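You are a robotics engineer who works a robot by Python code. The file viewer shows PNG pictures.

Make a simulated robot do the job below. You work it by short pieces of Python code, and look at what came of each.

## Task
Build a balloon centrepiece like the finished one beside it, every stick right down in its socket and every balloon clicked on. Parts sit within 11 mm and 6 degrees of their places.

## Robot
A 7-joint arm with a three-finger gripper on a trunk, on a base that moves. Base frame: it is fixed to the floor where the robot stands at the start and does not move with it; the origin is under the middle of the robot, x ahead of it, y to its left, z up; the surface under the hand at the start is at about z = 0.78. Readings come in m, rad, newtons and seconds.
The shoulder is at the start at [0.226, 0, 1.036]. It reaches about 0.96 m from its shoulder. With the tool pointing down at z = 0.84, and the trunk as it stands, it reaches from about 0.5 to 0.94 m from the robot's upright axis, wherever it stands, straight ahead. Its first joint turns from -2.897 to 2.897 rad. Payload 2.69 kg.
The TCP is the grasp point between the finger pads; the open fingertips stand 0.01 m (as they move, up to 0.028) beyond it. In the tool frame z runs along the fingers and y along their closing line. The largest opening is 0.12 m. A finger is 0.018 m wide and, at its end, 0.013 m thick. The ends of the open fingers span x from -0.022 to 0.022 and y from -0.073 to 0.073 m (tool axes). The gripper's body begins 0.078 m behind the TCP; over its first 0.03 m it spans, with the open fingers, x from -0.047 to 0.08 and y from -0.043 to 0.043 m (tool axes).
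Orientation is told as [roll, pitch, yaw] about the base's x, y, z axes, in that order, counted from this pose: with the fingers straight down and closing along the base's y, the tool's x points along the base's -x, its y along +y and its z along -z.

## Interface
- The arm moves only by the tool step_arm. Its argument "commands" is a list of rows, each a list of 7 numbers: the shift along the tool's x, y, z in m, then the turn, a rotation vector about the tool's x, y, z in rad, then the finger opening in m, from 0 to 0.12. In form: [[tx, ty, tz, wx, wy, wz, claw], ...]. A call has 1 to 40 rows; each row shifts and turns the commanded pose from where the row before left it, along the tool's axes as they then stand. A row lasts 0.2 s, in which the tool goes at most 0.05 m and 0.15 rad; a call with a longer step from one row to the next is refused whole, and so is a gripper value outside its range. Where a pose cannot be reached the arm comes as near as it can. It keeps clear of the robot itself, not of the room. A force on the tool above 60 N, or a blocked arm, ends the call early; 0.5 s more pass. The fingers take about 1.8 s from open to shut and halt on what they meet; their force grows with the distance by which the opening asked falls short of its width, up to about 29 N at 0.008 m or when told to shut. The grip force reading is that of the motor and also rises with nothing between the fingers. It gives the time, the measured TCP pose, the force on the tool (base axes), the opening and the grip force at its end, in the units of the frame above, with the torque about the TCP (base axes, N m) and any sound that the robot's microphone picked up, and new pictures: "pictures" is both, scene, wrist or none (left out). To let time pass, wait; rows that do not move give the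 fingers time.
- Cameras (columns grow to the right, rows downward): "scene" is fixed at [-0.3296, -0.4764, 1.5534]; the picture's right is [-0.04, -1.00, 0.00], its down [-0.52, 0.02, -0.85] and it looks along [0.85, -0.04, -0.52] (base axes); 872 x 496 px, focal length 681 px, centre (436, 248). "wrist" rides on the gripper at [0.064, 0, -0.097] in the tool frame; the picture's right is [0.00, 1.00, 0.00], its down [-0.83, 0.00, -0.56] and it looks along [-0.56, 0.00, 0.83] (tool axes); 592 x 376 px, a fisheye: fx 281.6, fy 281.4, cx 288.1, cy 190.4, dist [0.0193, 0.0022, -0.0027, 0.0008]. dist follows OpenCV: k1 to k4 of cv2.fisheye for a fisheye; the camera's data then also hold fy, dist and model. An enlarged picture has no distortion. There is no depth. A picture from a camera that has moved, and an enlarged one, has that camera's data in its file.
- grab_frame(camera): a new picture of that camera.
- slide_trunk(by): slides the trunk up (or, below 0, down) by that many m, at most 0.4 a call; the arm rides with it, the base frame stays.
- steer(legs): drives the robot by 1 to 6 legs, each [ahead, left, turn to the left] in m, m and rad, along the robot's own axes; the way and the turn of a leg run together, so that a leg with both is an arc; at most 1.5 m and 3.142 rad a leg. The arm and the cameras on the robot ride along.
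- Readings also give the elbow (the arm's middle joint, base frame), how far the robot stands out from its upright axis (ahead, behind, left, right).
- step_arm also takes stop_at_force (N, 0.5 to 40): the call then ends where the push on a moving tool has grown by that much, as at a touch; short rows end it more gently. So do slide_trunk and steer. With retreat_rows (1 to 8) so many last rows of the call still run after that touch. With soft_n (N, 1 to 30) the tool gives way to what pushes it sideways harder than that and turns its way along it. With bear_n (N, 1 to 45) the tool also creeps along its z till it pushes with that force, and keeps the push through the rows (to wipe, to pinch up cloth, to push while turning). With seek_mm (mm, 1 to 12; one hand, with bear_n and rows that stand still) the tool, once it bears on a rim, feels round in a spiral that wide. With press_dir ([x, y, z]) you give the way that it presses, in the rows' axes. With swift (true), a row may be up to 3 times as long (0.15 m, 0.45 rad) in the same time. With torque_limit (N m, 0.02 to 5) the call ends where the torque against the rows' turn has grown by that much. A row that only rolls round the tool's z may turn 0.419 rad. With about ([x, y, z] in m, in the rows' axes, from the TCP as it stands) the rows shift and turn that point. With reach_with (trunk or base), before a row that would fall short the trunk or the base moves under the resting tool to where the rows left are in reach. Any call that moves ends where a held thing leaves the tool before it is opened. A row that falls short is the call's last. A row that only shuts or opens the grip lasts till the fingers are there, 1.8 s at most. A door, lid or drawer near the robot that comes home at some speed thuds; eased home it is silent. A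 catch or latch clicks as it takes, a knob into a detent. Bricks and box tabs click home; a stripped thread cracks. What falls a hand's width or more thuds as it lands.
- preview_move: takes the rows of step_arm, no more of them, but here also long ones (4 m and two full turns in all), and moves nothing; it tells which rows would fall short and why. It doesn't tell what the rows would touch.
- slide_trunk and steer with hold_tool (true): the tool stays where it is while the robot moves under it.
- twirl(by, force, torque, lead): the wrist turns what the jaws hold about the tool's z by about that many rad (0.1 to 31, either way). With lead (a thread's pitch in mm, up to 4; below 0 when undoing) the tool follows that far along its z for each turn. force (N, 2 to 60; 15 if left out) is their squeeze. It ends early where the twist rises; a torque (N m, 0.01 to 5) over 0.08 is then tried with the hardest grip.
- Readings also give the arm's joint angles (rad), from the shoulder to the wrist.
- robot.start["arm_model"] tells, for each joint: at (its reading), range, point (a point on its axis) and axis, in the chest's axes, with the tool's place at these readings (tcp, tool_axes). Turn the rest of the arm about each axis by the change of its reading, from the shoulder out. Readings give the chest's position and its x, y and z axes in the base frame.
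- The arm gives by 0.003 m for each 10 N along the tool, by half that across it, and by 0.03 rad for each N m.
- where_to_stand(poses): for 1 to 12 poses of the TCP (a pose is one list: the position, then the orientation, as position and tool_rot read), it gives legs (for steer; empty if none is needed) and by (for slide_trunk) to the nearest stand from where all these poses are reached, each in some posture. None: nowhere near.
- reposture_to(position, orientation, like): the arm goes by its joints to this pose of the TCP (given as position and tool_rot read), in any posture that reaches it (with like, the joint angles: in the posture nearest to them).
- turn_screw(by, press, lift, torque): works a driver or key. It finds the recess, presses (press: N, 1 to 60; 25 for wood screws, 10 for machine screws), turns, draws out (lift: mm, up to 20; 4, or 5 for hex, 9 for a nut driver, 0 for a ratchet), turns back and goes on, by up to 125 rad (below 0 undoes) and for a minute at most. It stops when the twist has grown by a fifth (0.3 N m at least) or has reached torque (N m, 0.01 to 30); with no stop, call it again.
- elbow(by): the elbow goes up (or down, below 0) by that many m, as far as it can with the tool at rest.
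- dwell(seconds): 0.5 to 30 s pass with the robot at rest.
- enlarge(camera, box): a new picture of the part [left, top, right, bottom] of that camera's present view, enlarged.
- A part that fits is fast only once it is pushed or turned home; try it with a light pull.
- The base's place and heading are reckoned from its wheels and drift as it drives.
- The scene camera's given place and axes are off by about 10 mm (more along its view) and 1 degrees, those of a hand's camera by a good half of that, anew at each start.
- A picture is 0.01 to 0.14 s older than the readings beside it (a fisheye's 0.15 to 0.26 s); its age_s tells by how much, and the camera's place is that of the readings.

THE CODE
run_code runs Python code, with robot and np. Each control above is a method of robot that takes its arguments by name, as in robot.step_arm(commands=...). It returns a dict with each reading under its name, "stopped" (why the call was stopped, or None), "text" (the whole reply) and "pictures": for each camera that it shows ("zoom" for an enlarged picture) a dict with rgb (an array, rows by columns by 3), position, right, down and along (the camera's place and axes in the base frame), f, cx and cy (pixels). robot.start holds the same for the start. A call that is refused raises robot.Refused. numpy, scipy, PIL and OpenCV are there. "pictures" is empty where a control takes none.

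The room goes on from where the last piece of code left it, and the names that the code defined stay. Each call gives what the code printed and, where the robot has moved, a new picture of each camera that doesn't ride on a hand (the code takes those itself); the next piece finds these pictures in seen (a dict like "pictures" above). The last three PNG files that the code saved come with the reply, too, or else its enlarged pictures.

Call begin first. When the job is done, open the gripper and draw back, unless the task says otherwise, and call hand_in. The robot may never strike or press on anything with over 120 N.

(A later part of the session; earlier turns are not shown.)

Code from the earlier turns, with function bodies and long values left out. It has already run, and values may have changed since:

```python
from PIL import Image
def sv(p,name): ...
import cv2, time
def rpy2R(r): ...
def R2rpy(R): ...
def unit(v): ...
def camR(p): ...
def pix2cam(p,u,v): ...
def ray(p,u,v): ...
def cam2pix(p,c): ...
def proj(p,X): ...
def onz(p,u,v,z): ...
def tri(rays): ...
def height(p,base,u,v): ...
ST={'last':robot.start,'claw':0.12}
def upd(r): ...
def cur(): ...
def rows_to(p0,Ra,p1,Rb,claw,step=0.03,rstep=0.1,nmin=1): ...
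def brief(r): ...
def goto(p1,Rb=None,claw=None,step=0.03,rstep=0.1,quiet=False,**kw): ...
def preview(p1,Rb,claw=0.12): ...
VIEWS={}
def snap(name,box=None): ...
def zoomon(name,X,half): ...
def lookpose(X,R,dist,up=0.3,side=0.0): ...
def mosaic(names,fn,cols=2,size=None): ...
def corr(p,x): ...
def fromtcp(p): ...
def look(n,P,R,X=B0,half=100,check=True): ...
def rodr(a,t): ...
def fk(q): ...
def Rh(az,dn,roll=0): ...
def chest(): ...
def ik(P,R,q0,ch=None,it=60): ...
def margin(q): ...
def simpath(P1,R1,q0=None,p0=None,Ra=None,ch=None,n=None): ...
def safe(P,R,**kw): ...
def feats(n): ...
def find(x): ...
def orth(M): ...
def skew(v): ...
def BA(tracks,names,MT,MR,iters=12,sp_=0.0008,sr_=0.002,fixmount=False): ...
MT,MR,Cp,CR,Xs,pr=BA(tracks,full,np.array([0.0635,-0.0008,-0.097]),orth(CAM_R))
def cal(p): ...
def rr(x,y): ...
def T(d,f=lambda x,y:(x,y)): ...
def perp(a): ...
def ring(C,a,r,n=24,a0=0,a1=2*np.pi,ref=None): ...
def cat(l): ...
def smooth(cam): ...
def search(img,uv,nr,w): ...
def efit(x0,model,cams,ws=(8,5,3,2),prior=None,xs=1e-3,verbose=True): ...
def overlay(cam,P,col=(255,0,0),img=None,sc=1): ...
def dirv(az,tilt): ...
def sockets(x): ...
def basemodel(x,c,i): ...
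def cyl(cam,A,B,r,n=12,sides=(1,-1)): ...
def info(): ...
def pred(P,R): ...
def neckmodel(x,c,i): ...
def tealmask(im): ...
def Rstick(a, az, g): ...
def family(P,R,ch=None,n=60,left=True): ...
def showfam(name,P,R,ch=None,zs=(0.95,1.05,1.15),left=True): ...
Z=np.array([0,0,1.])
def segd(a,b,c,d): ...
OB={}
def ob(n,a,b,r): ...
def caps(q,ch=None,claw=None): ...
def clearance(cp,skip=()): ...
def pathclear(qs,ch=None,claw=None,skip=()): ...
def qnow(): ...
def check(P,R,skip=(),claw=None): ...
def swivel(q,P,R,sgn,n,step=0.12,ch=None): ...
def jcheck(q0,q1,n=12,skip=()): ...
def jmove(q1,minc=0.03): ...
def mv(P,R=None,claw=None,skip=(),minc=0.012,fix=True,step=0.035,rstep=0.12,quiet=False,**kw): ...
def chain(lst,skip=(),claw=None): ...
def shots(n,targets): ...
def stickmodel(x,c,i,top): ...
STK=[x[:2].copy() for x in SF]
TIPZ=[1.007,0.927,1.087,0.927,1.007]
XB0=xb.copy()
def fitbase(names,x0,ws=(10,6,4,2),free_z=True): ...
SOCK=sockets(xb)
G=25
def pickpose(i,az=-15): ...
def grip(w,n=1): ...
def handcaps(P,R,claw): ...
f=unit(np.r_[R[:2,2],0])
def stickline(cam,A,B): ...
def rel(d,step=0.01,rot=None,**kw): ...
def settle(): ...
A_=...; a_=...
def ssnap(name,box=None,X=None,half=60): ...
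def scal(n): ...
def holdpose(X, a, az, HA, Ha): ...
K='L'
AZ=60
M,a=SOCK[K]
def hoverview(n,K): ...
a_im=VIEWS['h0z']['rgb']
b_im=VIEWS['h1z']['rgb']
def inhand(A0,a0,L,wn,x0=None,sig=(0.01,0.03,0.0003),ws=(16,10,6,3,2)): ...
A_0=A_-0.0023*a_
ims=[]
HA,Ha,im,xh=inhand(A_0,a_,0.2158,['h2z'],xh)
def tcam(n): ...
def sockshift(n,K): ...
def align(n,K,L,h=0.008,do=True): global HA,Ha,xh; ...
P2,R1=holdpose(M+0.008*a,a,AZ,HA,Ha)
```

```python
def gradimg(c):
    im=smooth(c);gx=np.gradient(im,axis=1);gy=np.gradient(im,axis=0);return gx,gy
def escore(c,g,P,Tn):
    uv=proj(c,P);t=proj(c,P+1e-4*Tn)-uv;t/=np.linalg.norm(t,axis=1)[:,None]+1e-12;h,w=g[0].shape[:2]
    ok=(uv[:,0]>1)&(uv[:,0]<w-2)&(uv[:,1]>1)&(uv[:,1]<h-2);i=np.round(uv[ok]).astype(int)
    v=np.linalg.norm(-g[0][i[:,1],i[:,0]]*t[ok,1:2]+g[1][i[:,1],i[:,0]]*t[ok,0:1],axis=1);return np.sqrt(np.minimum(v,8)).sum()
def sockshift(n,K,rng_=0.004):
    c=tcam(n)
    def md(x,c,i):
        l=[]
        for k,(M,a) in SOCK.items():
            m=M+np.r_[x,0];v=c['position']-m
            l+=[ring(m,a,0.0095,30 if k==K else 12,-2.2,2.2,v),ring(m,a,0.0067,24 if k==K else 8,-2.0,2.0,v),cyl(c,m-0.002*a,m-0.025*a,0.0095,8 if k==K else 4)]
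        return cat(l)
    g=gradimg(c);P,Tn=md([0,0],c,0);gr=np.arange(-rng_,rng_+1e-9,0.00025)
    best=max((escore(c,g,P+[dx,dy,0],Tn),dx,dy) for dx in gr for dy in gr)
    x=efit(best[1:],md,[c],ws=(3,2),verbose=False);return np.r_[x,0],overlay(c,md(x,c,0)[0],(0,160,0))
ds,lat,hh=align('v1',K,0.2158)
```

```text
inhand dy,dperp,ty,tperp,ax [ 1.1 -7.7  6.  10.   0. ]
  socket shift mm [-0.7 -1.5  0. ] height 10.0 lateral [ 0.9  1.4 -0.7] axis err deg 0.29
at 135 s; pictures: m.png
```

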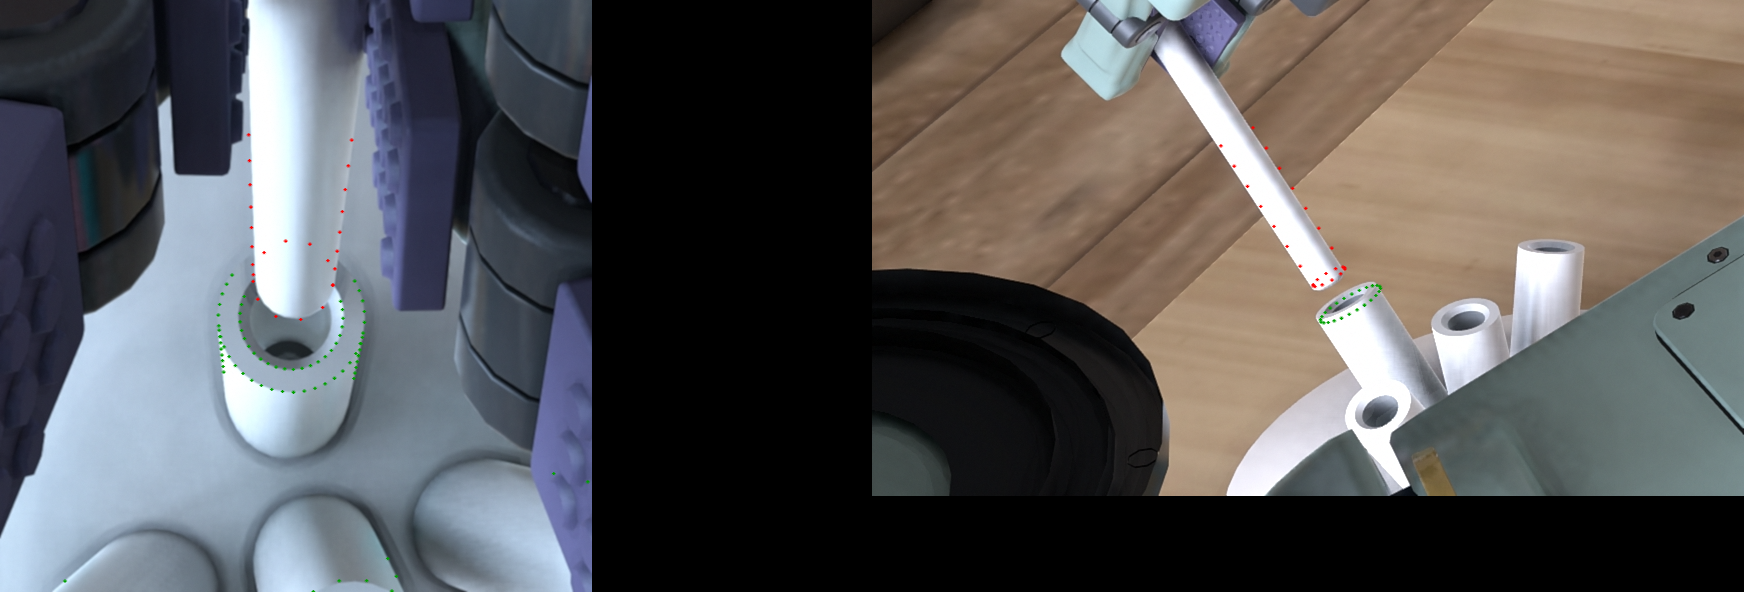

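```python
rel(-lat-0.005*a,step=0.003);settle()
ds,lat,hh=align('v2',K,0.2158)
def depth(K):
    M,a=SOCK[K];p,Rc=cur();return -((p+Rc@HA-M-ds)@a)
if np.linalg.norm(lat)<0.0011:
    r=rel(-lat*0.7-(hh+0.015)*a,step=0.002,stop_at_force=4);brief(r);print('depth %.1f'%(depth(K)*1000))
    r=settle();print(r['force'],r['wrist_torque'])
```

```text
inhand dy,dperp,ty,tperp,ax [ 1.1 -7.7  5.7 10.7  0. ]
  socket shift mm [-0.  -1.9  0. ] height 4.7 lateral [ 0.5 -0.3  0. ] axis err deg 0.25
t 138.5 pos [0.6603 0.0071 0.9171] rpy [ 0.117  0.724 -2.01 ] F [-1.2, -1.5, 0.0] open 0.0089 grip 29.0 stopped None
depth 15.2
[-0.6, -1.4, 1.0] [-0.11, 0.04, -0.04]
at 139 s; pictures: scene, m.png
```

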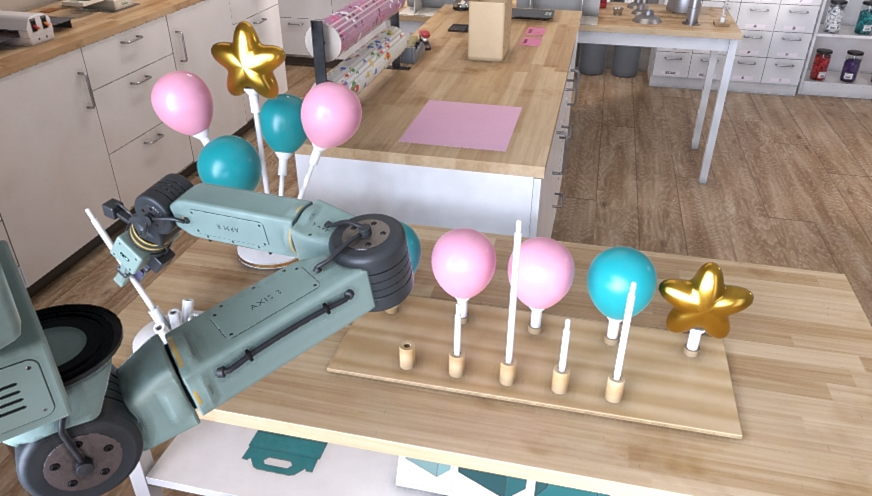

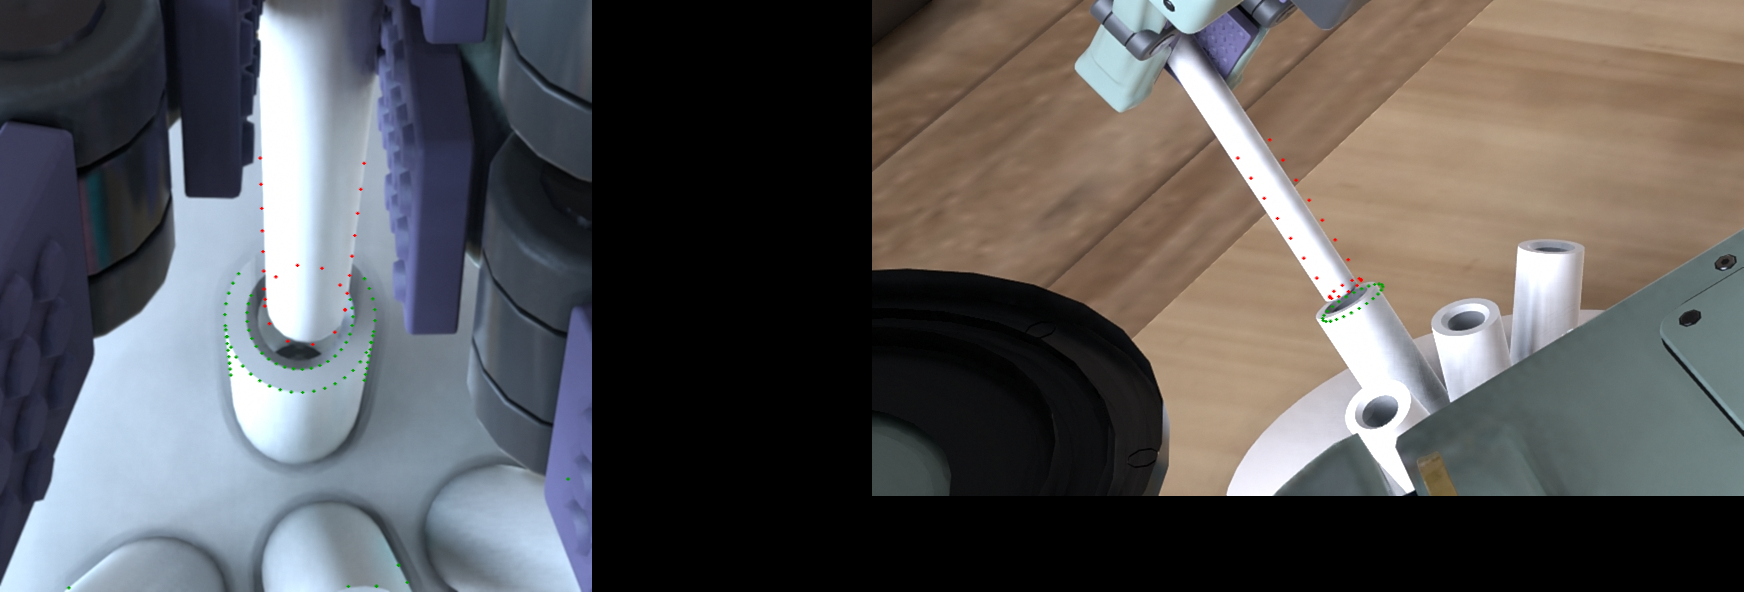

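```python
def Fax(a):
    r=ST['last'];F=np.array(r['force']);Tq=np.array(r['wrist_torque']);return 'Fax %.1f Flat %s Tq %s'%(F@a,np.round(F-a*(F@a),1),Tq)
r=rel(np.array([-0.0003,-0.0006,0.0003])-0.028*a,step=0.002,stop_at_force=5);print(r['text'][-0:] if r['stopped'] else '');print('depth %.1f'%(depth(K)*1000),Fax(a))
r=settle();print('depth %.1f'%(depth(K)*1000),Fax(a))
hoverview('v3',K)
```

```text
time: 142.0
position: [0.657, 0.002, 0.9048]
tool_rot: [0.118, 0.727, -2.008]
force: [-0.1, 0.0, -0.4]
wrist_torque: [0.02, 0.01, 0.0]
opening: 0.0089
grip_force: 29.0
joint angles: [0.12, 1.724, -1.534, 2.196, -1.564, 0.785, 0.077]
elbow: [0.3721, -0.4323, 1.095]
joints allow a turn about the tool's z of: [2.967, -2.967]
trunk travel left (down, up): [-0.615, -0.002]
robot x, y, heading: [0.0485, 0.0503, -0.97]
stands out: [0.653, 0.306, 0.511, 0.306]
chest position: [0.12, -0.0518, 1.0383]
chest axes: [[0.5644, -0.8255, 0.0], [0.8255, 0.5644, 0.0], [0.0, 0.0, 1.0]]
stopped in row 12: the force on the tool changed by as much as was asked; the commanded pose now lies on the row's line, as far along as the tool got
depth 28.9 Fax -0.4 Flat [-0.   0.1 -0.1] Tq [0.02 0.01 0.  ]
depth 30.5 Fax -0.2 Flat [ 0.7  0.8 -0.4] Tq [ 0.03 -0.03  0.  ]
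at 142 s; pictures: scene, m.png
```

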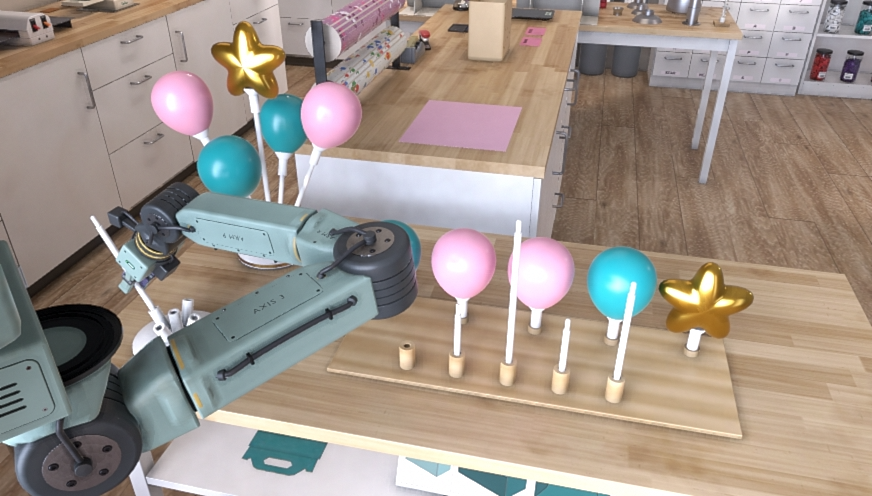

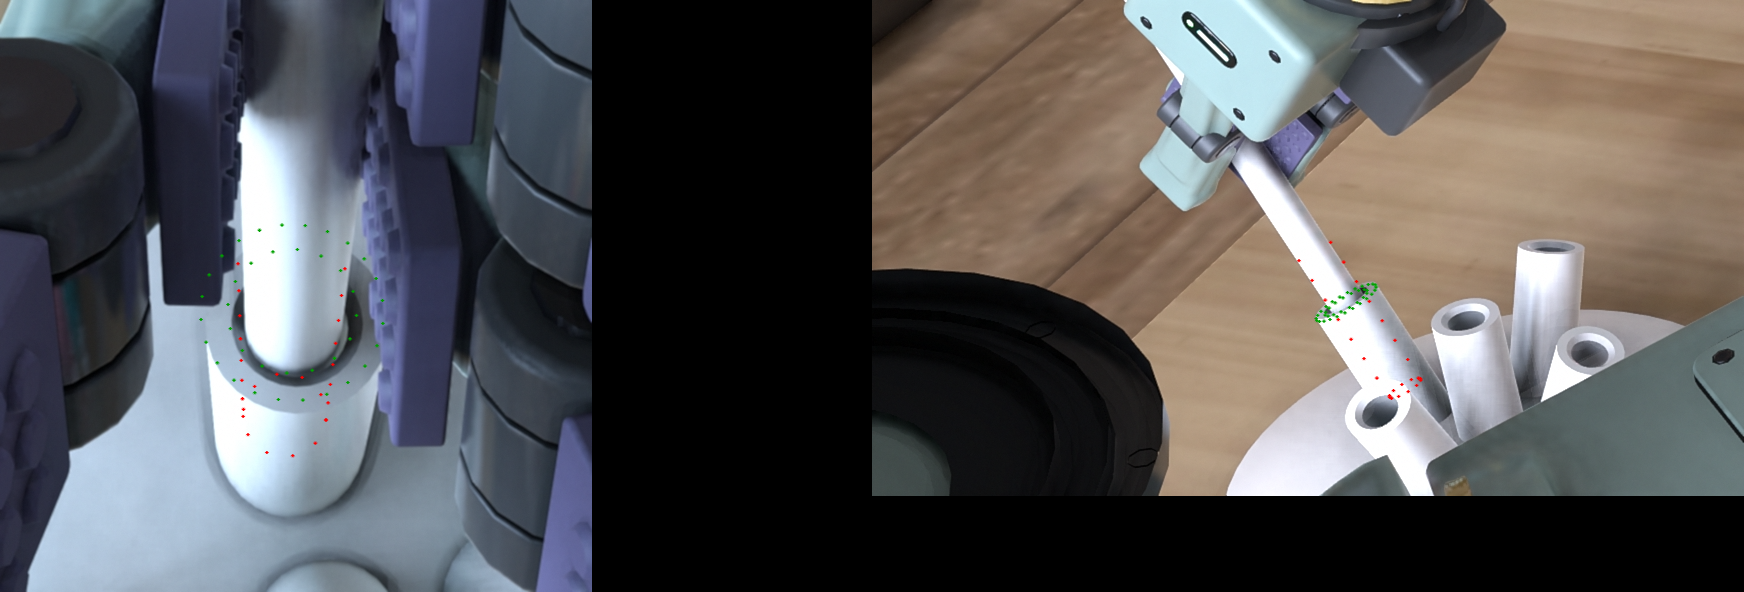

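```python
def sounds(r): return [l for l in r['text'].split('\n') if any(w in l for w in ('sound','click','heard','thud','snap'))]
def pushlog(a,dfun,nmax=10,step=0.001,fmax=12):
    for i in range(nmax):
        p,Rc=cur();row=rows_to(p,Rc,p-step*a,Rc,ST['claw'],0.01)
        r=upd(robot.step_arm(commands=row+[[0,0,0,0,0,0,ST['claw']]]*3))
        print('  depth %.1f'%(dfun()*1000),Fax(a),r['opening'],sounds(r),r['stopped'] or '')
        if np.array(r['force'])@a>fmax or r['stopped']: break
pushlog(a,lambda:depth(K),nmax=9)
```

```text
depth 32.5 Fax 0.8 Flat [-0.1  0.1 -0. ] Tq [-0.03 -0.01  0.03] 0.0089 [] 
  depth 32.5 Fax 0.4 Flat [ 2.1 -0.6 -0.1] Tq [-0.05 -0.1   0.02] 0.0089 [] 
  depth 31.7 Fax 3.7 Flat [ 2.4  0.3 -0.5] Tq [ 0.02 -0.17  0.05] 0.0089 [] 
  depth 31.8 Fax 6.4 Flat [ 0.9  0.1 -0.2] Tq [-0.06 -0.04  0.  ] 0.0089 [] 
  depth 31.7 Fax 8.5 Flat [ 1.9 -0.1 -0.2] Tq [ 0.   -0.03  0.02] 0.0089 [] 
  depth 31.8 Fax 13.0 Flat [ 1.5  0.3 -0.3] Tq [-0.05 -0.07  0.02] 0.0089 []
at 148 s; pictures: scene
```

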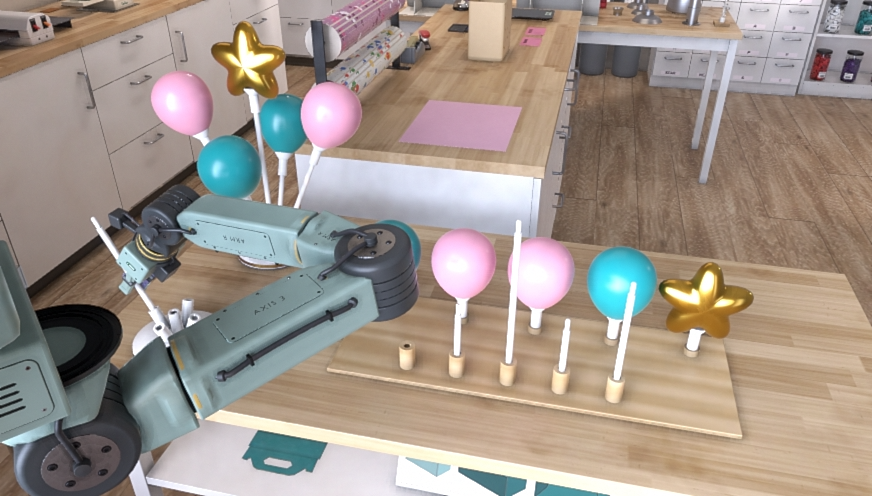

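```python
rel(0.0032*a,step=0.002);settle();print(Fax(a))
grip(0.016);grip(0.036)
EXP={'L':0.165,'R':0.165,'F':0.085,'N':0.085,'C':0.245}
def addstick(K): M,a=SOCK[K];ob('st'+K,M,M+(EXP[K]+0.018)*a,0.005)
addstick(K)
def backoff(K,d=0.07,up=0.03):
    M,a=SOCK[K];p,Rc=cur();f=unit(Rc[:,2]-a*(Rc[:,2]@a));return mv(p-d*f+up*a,Rc,skip=('st'+K,),fix=False,step=0.02)
backoff(K,0.06,0.02);settle()
snap('r0');ssnap('r0S',X=M+0.1*a,half=80)
mosaic([overlay(cal('r0'),np.vstack([stickline(cal('r0'),M,M+0.165*a)])),overlay(scal('r0S'),np.vstack([cyl(scal('r0S'),M,M+0.165*a,0.005,8)[0],M+0.183*a]))],'m.png')
```

```text
Fax 5.5 Flat [ 0.2  0.4 -0.2] Tq [-0.01 -0.09  0.04]
opening 0.0157 grip 0.0 F [-0.5, -0.5, -0.1] None
opening 0.0357 grip 0.1 F [0.4, 0.7, -0.7] None
at [ 0.6277 -0.038   0.9413] err mm [-2.5  0.7 -5.6] mrad [-3. -2.  1.] q [ 0.27  1.74 -1.41  2.26 -1.41  0.85 -0.03] elb [ 0.32 -0.46  1.1 ] F [-0.6, -0.3, 1.1] cl (0.062, 'fc', 'sockC')
at 154 s; pictures: scene, m.png
```

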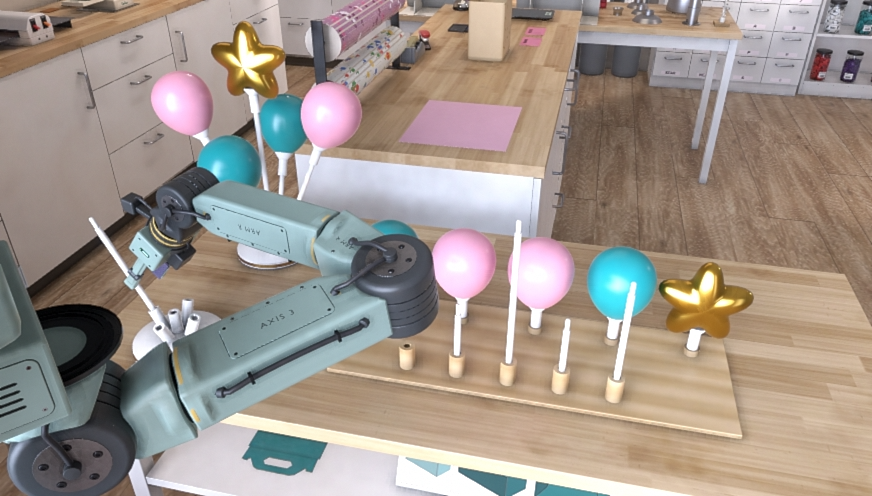

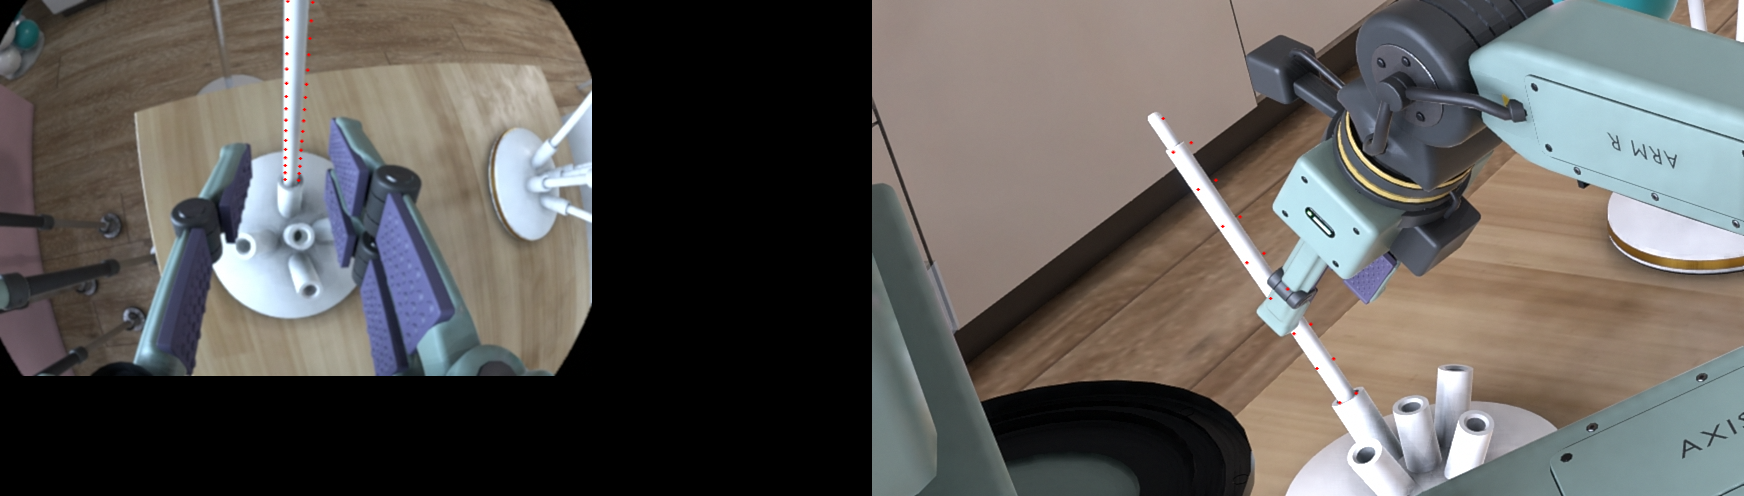

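```python
ZOFF=0.008
def pickstick(i,az=-15,gw=0.0055):
    global A_0,a_,xh,HA,Ha,LS
    P,R=pickpose(i,az);f=unit(np.r_[R[:2,2],0]);sk=('stk%d'%i,)
    mv(P-0.055*f+[0,0,0.07],R,fix=False,skip=sk,quiet=True);mv(P-0.04*f,R,skip=sk,quiet=True);mv(P,R,skip=sk,step=0.015,minc=0.005)
    snap('pk',[148,40,428,320]);c=cal('pk');im=overlay(c,stickline(c,np.r_[STK[i],0.83],np.r_[STK[i],TIPZ[i]-0.018]))
    grip(0.016);grip(gw);settle();PG,RG=cur()
    A_0=RG.T@(np.r_[STK[i],0.7912]-PG);a_=RG.T@Z;LS=TIPZ[i]-0.7912
    r=rel([0,0,0.05],stop_at_force=6)
    if r['stopped']: raise RuntimeError(r['text'])
    rel([0,0,0.025]);OB.pop('stk%d'%i);settle();snap('pkh',[148,40,428,320]);HA,Ha,im2,xh=inhand(A_0,a_,LS,['pkh']);brief(ST['last'])
    mosaic([im,im2],'w.png')
mv([0.58,-0.22,1.04],Rh(45,30),fix=False)
P,R=pickpose(1);M,a=SOCK['F']
chain([([0.50,-0.42,1.0],Rh(0,26)),(P-0.055*f+[0,0,0.07],R),(P-0.04*f,R),(P,R),(P+[0,0,0.075],R),([0.56,-0.36,1.0],Rh(20,25)),([0.63,-0.18,1.0],Rh(50,28)),(M+0.14*a,Rstick(a,60,G)),(M+0.058*a,Rstick(a,60,G))],skip=('stk1',))
mv([0.50,-0.42,1.0],Rh(0,26),fix=False)
pickstick(1)
```

```text
at [ 0.5807 -0.2228  1.0402] err mm [ 0.7 -2.8  0.2] mrad [-4.  1. -1.] q [ 0.82  1.46 -1.14  2.27 -1.07  0.97 -0.33] elb [ 0.13 -0.49  1.01] F [-0.1, 0.6, -0.4] cl (0.169, 'fb', 'mbalN')
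[ 0.5  -0.42  1.  ] True [ 1.4   1.42 -1.29  2.44 -1.54  0.76  0.09] q1max 1.40 elb [-0.06 -0.41  0.99] (0.125, 'fc', 'bal0')
[ 0.47  -0.533  0.955] True [ 1.48  1.35 -1.42  2.31 -1.77  0.7   0.14] q1max 1.48 elb [-0.07 -0.39  0.96] (0.055, 'fb', 'stk2')
[ 0.485 -0.537  0.885] True [ 1.48  1.25 -1.59  2.28 -1.93  0.64  0.11] q1max 1.48 elb [-0.06 -0.38  0.92] (0.04, 'fc', 'hold1')
[ 0.524 -0.547  0.885] True [ 1.35  1.23 -1.55  2.2  -2.02  0.66  0.19] q1max 1.41 elb [-0.03 -0.41  0.92] (0.029, 'fc', 'hold1')
[ 0.524 -0.547  0.96 ] True [ 1.3   1.35 -1.39  2.21 -1.88  0.73  0.25] q1max 1.33 elb [-0.02 -0.43  0.96] (0.042, 'fbp', 'stk2')
[ 0.56 -0.36  1.  ] True [ 1.14  1.35 -1.28  2.31 -1.31  0.82 -0.23] q1max 1.30 elb [ 0.02 -0.45  0.97] (0.061, 'fbp', 'stk2')
[ 0.63 -0.18  1.  ] True [ 0.65  1.4  -1.27  2.21 -1.18  0.88 -0.37] q1max 1.10 elb [ 0.19 -0.49  0.99] (0.089, 'fc', 'bal0')
[ 0.728 -0.096  0.974] True [ 0.19  1.4  -1.31  1.75 -0.94  1.03 -0.37] q1max 0.57 elb [ 0.35 -0.45  0.98] (0.025, 'fbp', 'mbalN')
[ 0.697 -0.085  0.899] True [ 0.28  1.28 -1.44  1.87 -1.04  0.94 -0.41] q1max 0.28 elb [ 0.32 -0.45  0.94] (0.03, 'cam', 'mbalN')
at [ 0.5023 -0.4172  1.0017] err mm [2.3 2.8 1.7] mrad [ 4. -4. -4.] q [ 1.4   1.42 -1.28  2.45 -1.55  0.75  0.11] elb [-0.06 -0.41  0.99] F [0.6, -0.2, -0.4] cl (0.105, 'fc', 'stk1')
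at [ 0.5261 -0.5481  0.8856] err mm [ 2.5 -0.7  0.2] mrad [1. 3. 3.] q [ 1.34  1.22 -1.55  2.2  -2.01  0.67  0.17] elb [-0.03 -0.41  0.91] F [-0.4, -0.5, 0.5] cl (0.028, 'fc', 'hold1')
opening 0.0155 grip 0.0 F [0.6, -0.5, 0.4] None
opening 0.0094 grip 9.7 F [1.3, 0.8, 0.5] None
  inhand dy,dperp,ty,tperp,ax [ 0.5  0.7  9.8 12.4  0. ]
t 170.7 pos [ 0.5265 -0.5483  0.9589] rpy [0.001 1.132 2.88 ] F [-0.4, -0.6, 0.0] open 0.0094 grip 9.3 stopped None
at 171 s; pictures: scene, w.png
```

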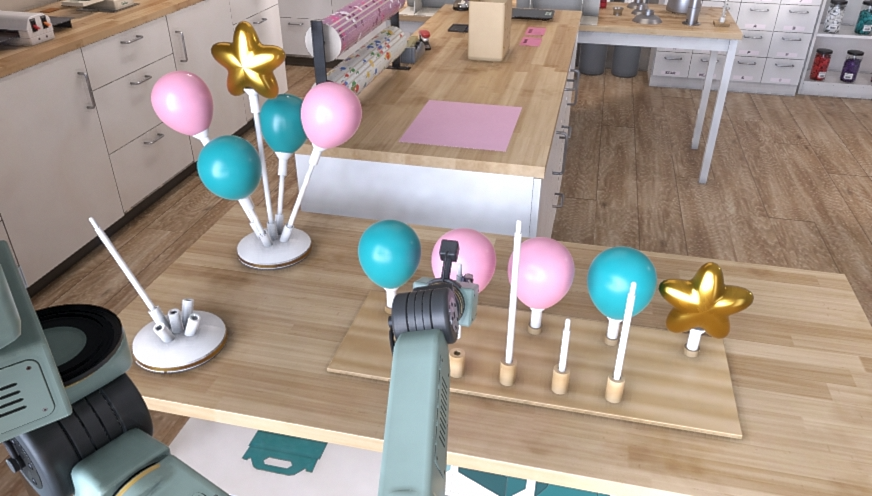

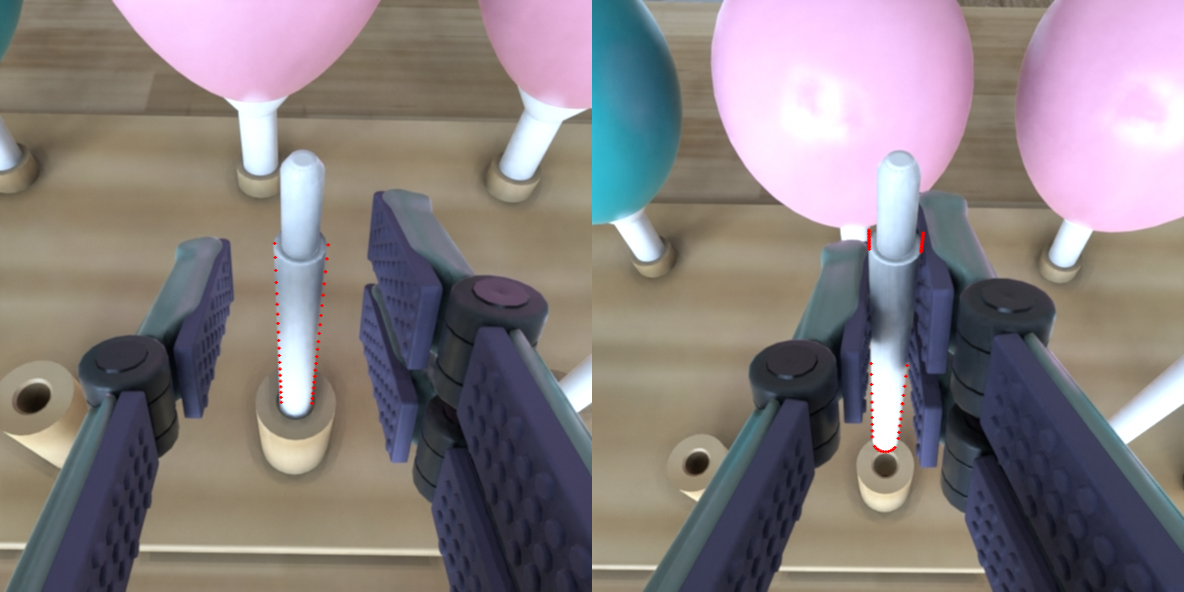

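```python
def inhand(A0,a0,L,wn,x0=None,sig=(0.01,0.03,0.0003),ws=(16,10,6,3,2)):
    n0=np.cross(a0,[0,1,0]);mid=A0+a0*(-A0@a0)
    def pose(x):
        a=unit(a0+x[2]*np.array([0,1,0])+x[3]*n0);m=mid+x[0]*np.array([0,1,0])+x[1]*n0;return m+a*(A0@a0+x[4]),a
    cs=[tcam(n) for n in wn]
    def md(x,c,i):
        A,a=pose(x);A=c['tcp']+c['R']@A;a=c['R']@a;v=c['position']-A;m=-A0@a0
        l=[cyl(c,A+0.004*a,A+(m-0.028)*a,0.005,10),ring(A+0.001*a,a,0.005,10,-1.0,1.0,v)]
        if L>0.17: l.append(cyl(c,A+(m+0.026)*a,A+(m+0.07)*a,0.005,14))
        else: l+=[ring(A+(L-0.018)*a,a,0.005,14,-1.7,1.7,v),cyl(c,A+(L-0.013)*a,A+(L-0.003)*a,0.0036,6)]
        return cat(l)
    x=efit(np.zeros(5) if x0 is None else x0,md,cs,ws=ws,prior=lambda x:np.array([x[1]/sig[0],x[3]/sig[1],x[4]/sig[2]]),verbose=False)
    print('  inhand dy,dperp,ty,tperp,ax',np.round(x*1000,1));return pose(x)+(overlay(cs[0],md(x,cs[0],0)[0]),x)
HA,Ha,im,xh=inhand(A_0,a_,LS,['pkh']);Image.fromarray(im).save('w.png')
K='F';M,a=SOCK[K]
for AZ in (35,45,55):
    P1,R1=holdpose(M+0.03*a,a,AZ,HA,Ha);P2,_=holdpose(M+0.008*a,a,AZ,HA,Ha);P3,_=holdpose(M-0.032*a,a,AZ,HA,Ha)
    print(AZ);chain([([0.52,-0.47,1.0],Rh(-5,25)),([0.56,-0.34,1.0],Rh(20,25)),([0.65,-0.17,0.985],Rh(AZ,30)),(P1,R1),(P2,R1),(P3,R1)])
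```

```text
inhand dy,dperp,ty,tperp,ax [ 0.5  0.2  9.7  7.3 -0.1]
35
[ 0.52 -0.47  1.  ] True [ 1.32  1.39 -1.29  2.33 -1.66  0.77  0.15] q1max 1.32 elb [-0.03 -0.42  0.98] (0.072, 'fbp', 'stk2')
[ 0.56 -0.34  1.  ] True [ 1.14  1.35 -1.27  2.36 -1.37  0.81 -0.15] q1max 1.30 elb [ 0.02 -0.46  0.97] (0.101, 'fc', 'bal0')
[ 0.65  -0.17   0.985] True [ 0.64  1.53 -1.35  2.33 -1.6   0.72  0.17] q1max 1.09 elb [ 0.2  -0.5   1.03] (0.1, 'fb', 'mbalN')
[ 0.718 -0.096  0.961] True [ 0.29  1.55 -1.39  2.04 -1.41  0.8   0.3 ] q1max 0.57 elb [ 0.32 -0.47  1.04] (0.051, 'cam', 'mbalN')
[ 0.71  -0.093  0.941] True [ 0.31  1.53 -1.43  2.08 -1.46  0.77  0.32] q1max 0.31 elb [ 0.31 -0.47  1.03] (0.053, 'cam', 'mbalN')
[ 0.694 -0.088  0.904] True [ 0.34  1.49 -1.52  2.14 -1.55  0.72  0.35] q1max 0.34 elb [ 0.3  -0.47  1.01] (0.03, 'fc', 'sockF')
45
[ 0.52 -0.47  1.  ] True [ 1.32  1.39 -1.29  2.33 -1.66  0.77  0.15] q1max 1.32 elb [-0.03 -0.42  0.98] (0.072, 'fbp', 'stk2')
[ 0.56 -0.34  1.  ] True [ 1.14  1.35 -1.27  2.36 -1.37  0.81 -0.15] q1max 1.30 elb [ 0.02 -0.46  0.97] (0.101, 'fc', 'bal0')
[ 0.65  -0.17   0.985] True [ 0.61  1.45 -1.32  2.23 -1.34  0.81 -0.19] q1max 1.09 elb [ 0.21 -0.49  1.  ] (0.1, 'fb', 'mbalN')
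[ 0.719 -0.097  0.961] True [ 0.28  1.47 -1.38  1.95 -1.2   0.85 -0.02] q1max 0.54 elb [ 0.32 -0.46  1.01] (0.044, 'cam', 'mbalN')
[ 0.71  -0.094  0.94 ] True [ 0.3   1.45 -1.42  1.99 -1.23  0.82 -0.02] q1max 0.30 elb [ 0.32 -0.47  1.  ] (0.046, 'cam', 'mbalN')
[ 0.695 -0.089  0.904] True [ 0.34  1.4  -1.49  2.05 -1.3   0.77 -0.01] q1max 0.34 elb [ 0.3  -0.47  0.98] (0.03, 'fc', 'sockF')
55
[ 0.52 -0.47  1.  ] True [ 1.32  1.39 -1.29  2.33 -1.66  0.77  0.15] q1max 1.32 elb [-0.03 -0.42  0.98] (0.072, 'fbp', 'stk2')
[ 0.56 -0.34  1.  ] True [ 1.14  1.35 -1.27  2.36 -1.37  0.81 -0.15] q1max 1.30 elb [ 0.02 -0.46  0.97] (0.101, 'fc', 'bal0')
[ 0.65  -0.17   0.985] True [ 0.55  1.38 -1.28  2.11 -1.16  0.95 -0.47] q1max 1.08 elb [ 0.23 -0.49  0.98] (0.101, 'fb', 'mbalN')
[ 0.719 -0.098  0.96 ] True [ 0.24  1.4  -1.35  1.84 -1.03  0.95 -0.28] q1max 0.49 elb [ 0.33 -0.46  0.98] (0.037, 'cam', 'mbalN')
[ 0.711 -0.095  0.94 ] True [ 0.27  1.37 -1.38  1.88 -1.06  0.93 -0.28] q1max 0.27 elb [ 0.32 -0.46  0.97] (0.039, 'cam', 'mbalN')
[ 0.695 -0.089  0.904] True [ 0.31  1.32 -1.45  1.94 -1.11  0.88 -0.3 ] q1max 0.31 elb [ 0.31 -0.46  0.95] (0.03, 'fc', 'sockF')
at 171 s; pictures: w.png
```

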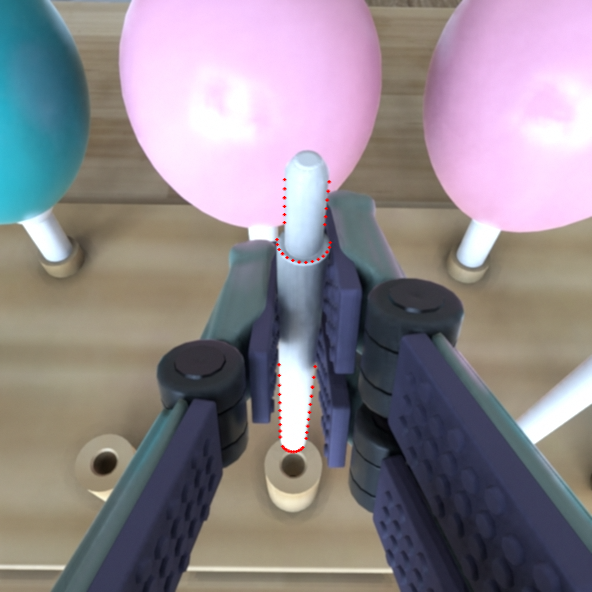

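```python
cN=T({'m2z':(258,304),'m3z':(237,292),'m4z':(388,319)},rr);print('model N centre',cN,'assumed',OB['mbalN'][0])
S0=sockets(XB0);cF=S0['F'][0]+0.2015*S0['F'][1];print('new F centre',cF,'distance',np.linalg.norm(cF-cN[0]))
def carry(K,AZ,via):
    global ds,lat,hh,HA,Ha,xh
    M,a=SOCK[K]
    for P,R in via: mv(P,R,fix=False,quiet=True)
    P1,R1=holdpose(M+0.035*a,a,AZ,HA,Ha);mv(P1,R1,fix=False);settle()
    snap('cy',[148,40,428,320]);HA,Ha,im,xh=inhand(A_0,a_,LS,['cy'],xh);Image.fromarray(im).save('w.png')
    P2,R1=holdpose(M+0.008*a,a,AZ,HA,Ha);mv(P2,R1,step=0.012,minc=0.005)
    ds,lat,hh=align('v1',K,LS)
carry('F',40,[([0.52,-0.47,1.0],Rh(-5,25)),([0.56,-0.34,1.0],Rh(20,25)),([0.65,-0.17,0.99],Rh(40,30))])
```

```text
model N centre (array([ 0.8299, -0.1429,  1.0311]), array([2. , 1.6, 1. ])) assumed [ 0.8329 -0.1401  1.0312]
new F centre [ 0.7514 -0.1001  1.0313] distance 0.08940403601881573
at [ 0.7194 -0.0948  0.9632] err mm [-1.   2.6 -2. ] mrad [ 4. -2.  6.] q [ 0.28  1.51 -1.38  2.   -1.29  0.81  0.13] elb [ 0.32 -0.47  1.02] F [0.1, -0.1, -0.1] cl (0.048, 'cam', 'mbalN')
  inhand dy,dperp,ty,tperp,ax [ 0.5  0.8  7.5 13.4  0.1]
at [ 0.7082 -0.0943  0.9406] err mm [-1.4 -0.2  0.1] mrad [3. 3. 4.] q [ 0.32  1.49 -1.43  2.04 -1.33  0.78  0.14] elb [ 0.31 -0.47  1.01] F [1.7, -0.5, -0.3] cl (0.055, 'cam', 'mbalN')
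  inhand dy,dperp,ty,tperp,ax [ 0.5  0.7  7.8 11.7  0.1]
  socket shift mm [-0.9 -1.   0. ] height 7.9 lateral [-0.7  1.   0.4] axis err deg 0.21
at 178 s; pictures: scene, w.png, m.png
```

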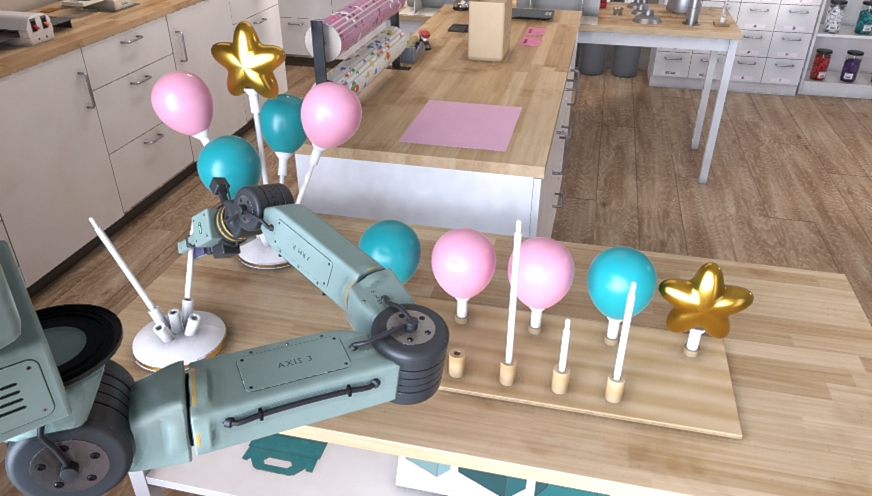

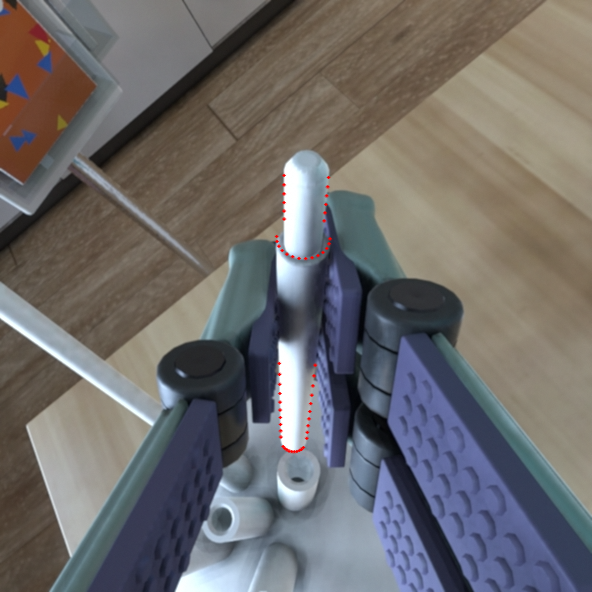

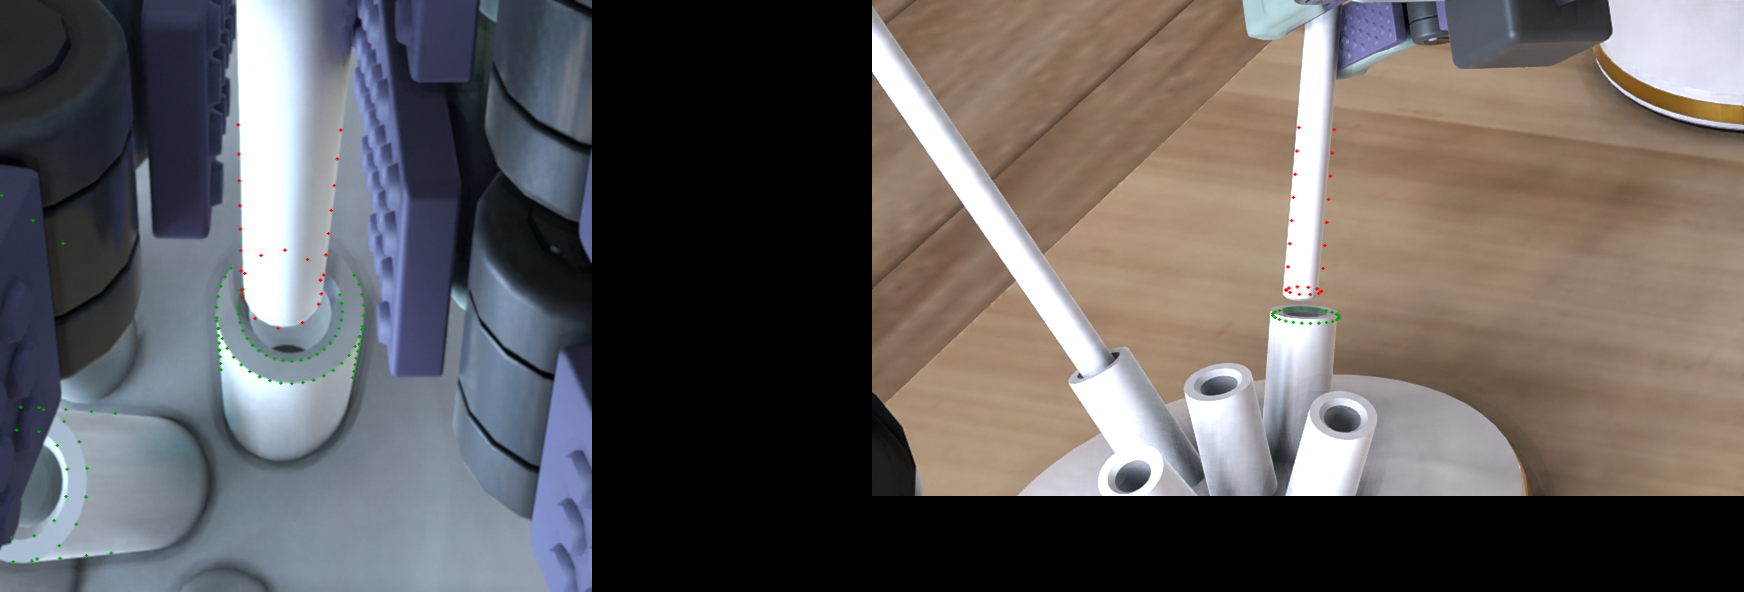

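```python
def insert(K):
    global ds,lat,hh
    M,a=SOCK[K]
    for it in range(3):
        rel(-lat-max(0,hh-0.005)*a,step=0.003);settle();ds,lat,hh=align('v2',K,LS)
        if np.linalg.norm(lat)<0.0009: break
    else: print('not aligned');return
    r=rel(-lat*0.6-(hh+0.028)*a,step=0.002,stop_at_force=3.5);settle();print('depth %.1f'%(depth(K)*1000),Fax(a),r['stopped'])
    if depth(K)>0.02: pushlog(a,lambda:depth(K),nmax=9,fmax=6.5)
insert('F')
```

```text
inhand dy,dperp,ty,tperp,ax [ 0.5  0.7  7.5 11.9  0.1]
  socket shift mm [-0.6  0.2  0. ] height 5.3 lateral [ 0.5  0.5 -0.2] axis err deg 0.19
depth -3.4 Fax -0.7 Flat [-0.   0.3  0.1] Tq [ 0.   -0.04 -0.02] stopped in row 4: the force on the tool changed by as much as was asked; the commanded pose now lies on the row's line, as far along as the tool got
at 181 s; pictures: scene, m.png
```

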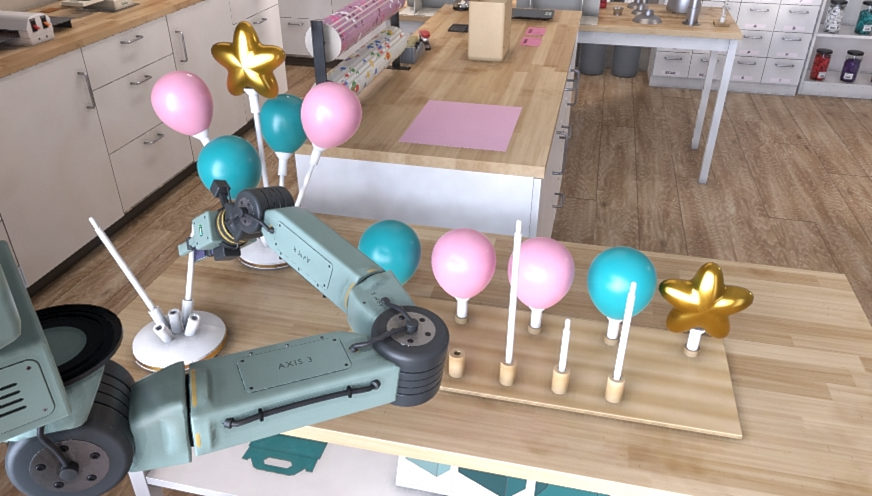

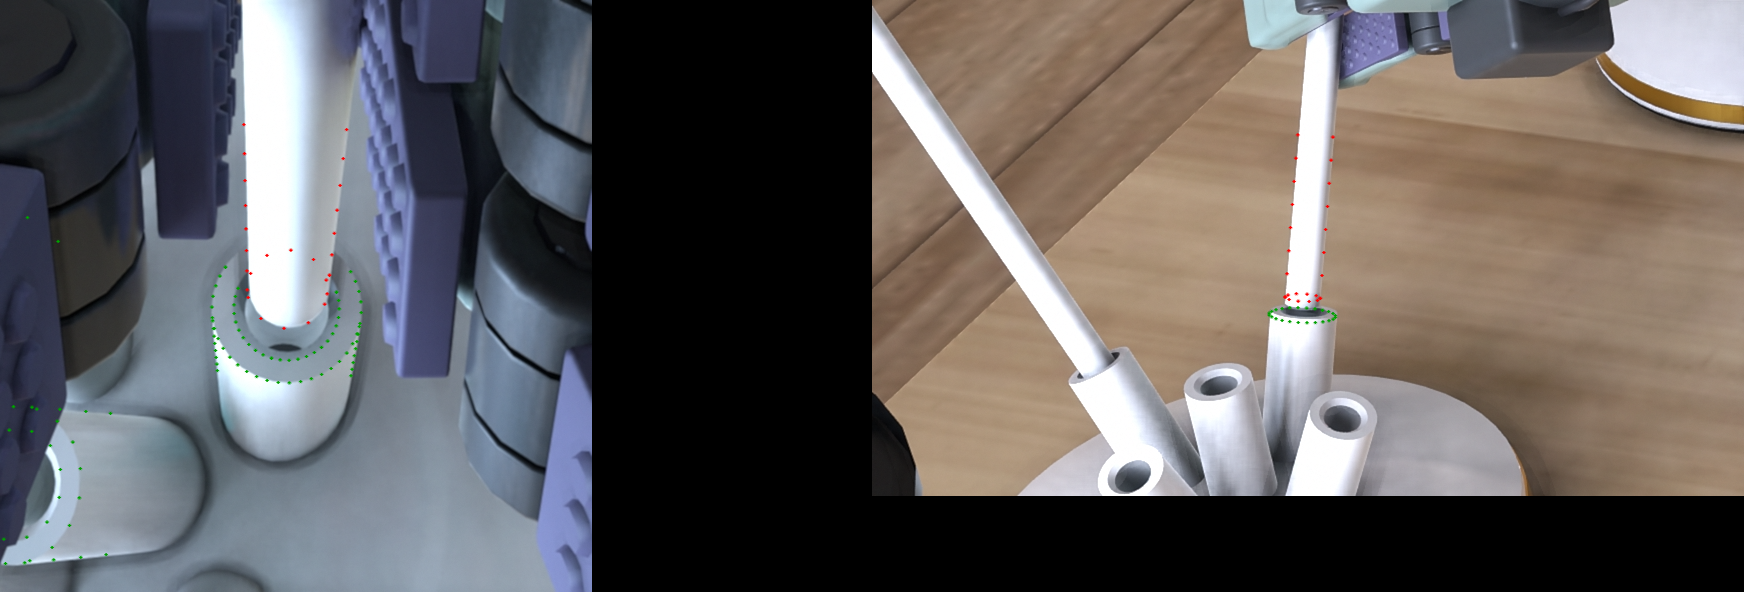

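```python
ds,lat,hh=align('v2',K,LS)
M,a=SOCK[K]
zoomon('vv',M,32);ssnap('vvS',[150,275,232,322])
mosaic(['vv',cv2.resize(VIEWS['vvS']['rgb'][:,200:700],None,fx=1.2,fy=1.2,interpolation=cv2.INTER_CUBIC)],'m.png')
print(VIEWS['vvS']['f'],VIEWS['vv']['f'])
```

```text
inhand dy,dperp,ty,tperp,ax [ 0.5  0.7  8.4 21.4  0.1]
  socket shift mm [ 0.  -1.2  0. ] height 3.0 lateral [-0.2 -0.5 -0. ] axis err deg 0.52
7190.7 2208.4
at 181 s; pictures: m.png
```

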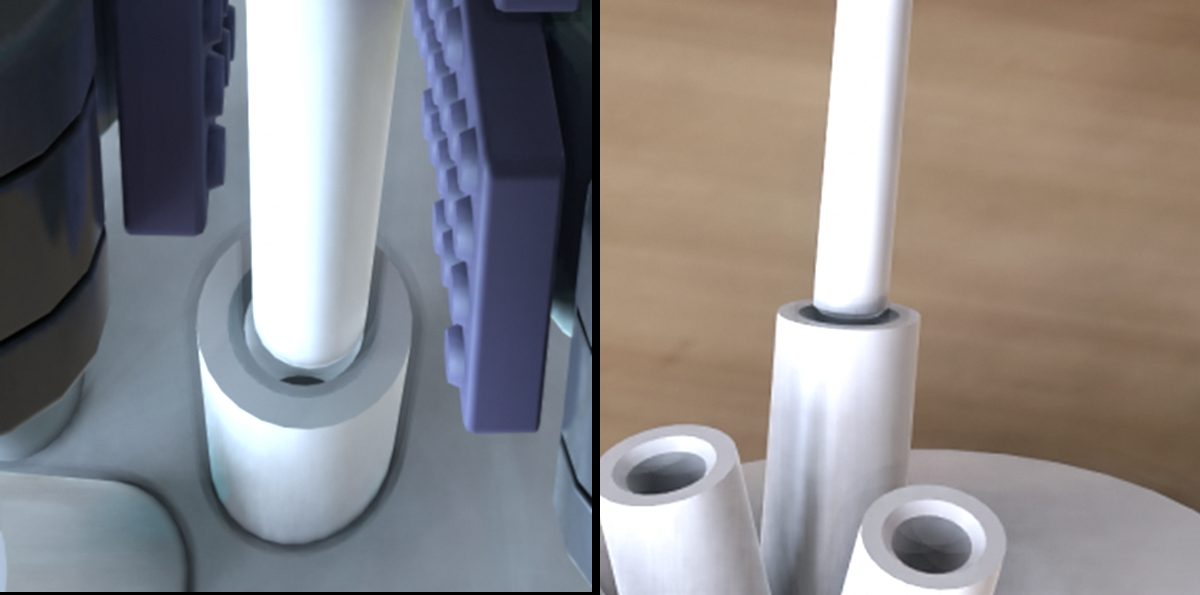

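```python
A_0=A_0-0.003*a_;LS+=0.003;ZBOT=0.7882
rel(0.002*a,step=0.002);settle()
ds,lat,hh=align('v2',K,LS)
def insert(K):
    global ds,lat,hh
    M,a=SOCK[K]
    for it in range(4):
        if np.linalg.norm(lat)<0.0005 and hh<0.0045: break
        rel(-lat-max(0,hh-0.003)*a,step=0.003);settle();ds,lat,hh=align('v2',K,LS)
    if np.linalg.norm(lat)>0.001: print('not aligned');return
    r=rel(-lat*0.7-(hh+0.031)*a,step=0.002,stop_at_force=4);settle();print('depth %.1f'%(depth(K)*1000),Fax(a),r['stopped'])
    if depth(K)>0.022: pushlog(a,lambda:depth(K),nmax=9,fmax=6.5)
insert('F')
```

```text
inhand dy,dperp,ty,tperp,ax [0.4 0.1 8.4 8.  1.5]
  socket shift mm [-0.2 -1.   0. ] height 4.9 lateral [-0.3  0.2  0.2] axis err deg 0.34
  inhand dy,dperp,ty,tperp,ax [ 0.5  0.8  7.2 17.7  0.1]
  socket shift mm [-0.6 -0.5  0. ] height 1.5 lateral [ 0.1 -0.4 -0.1] axis err deg 0.29
depth 31.6 Fax 0.8 Flat [-1.8  0.8  0.9] Tq [0.07 0.15 0.01] None
  depth 31.5 Fax 0.7 Flat [-0.8  0.6  0.4] Tq [ 0.    0.09 -0.04] 0.0096 [] 
  depth 32.4 Fax -0.0 Flat [-1.9  0.8  0.9] Tq [ 0.06  0.12 -0.02] 0.0096 [] 
  depth 33.7 Fax 1.0 Flat [-1.8  0.4  0.8] Tq [ 0.07  0.09 -0.02] 0.0096 [] 
  depth 33.7 Fax 2.5 Flat [ 0.5  1.  -0. ] Tq [ 0.11  0.03 -0.01] 0.0096 [] 
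  depth 33.7 Fax 2.5 Flat [ 0.6  0.6 -0.1] Tq [ 0.09  0.   -0.05] 0.0093 [] 
  depth 34.1 Fax 4.5 Flat [-0.2  1.7  0.4] Tq [ 0.11 -0.02 -0.06] 0.0093 [] 
  depth 34.2 Fax 7.0 Flat [-0.1  1.   0.2] Tq [ 0.07  0.02 -0.02] 0.0093 []
at 194 s; pictures: scene, m.png
```

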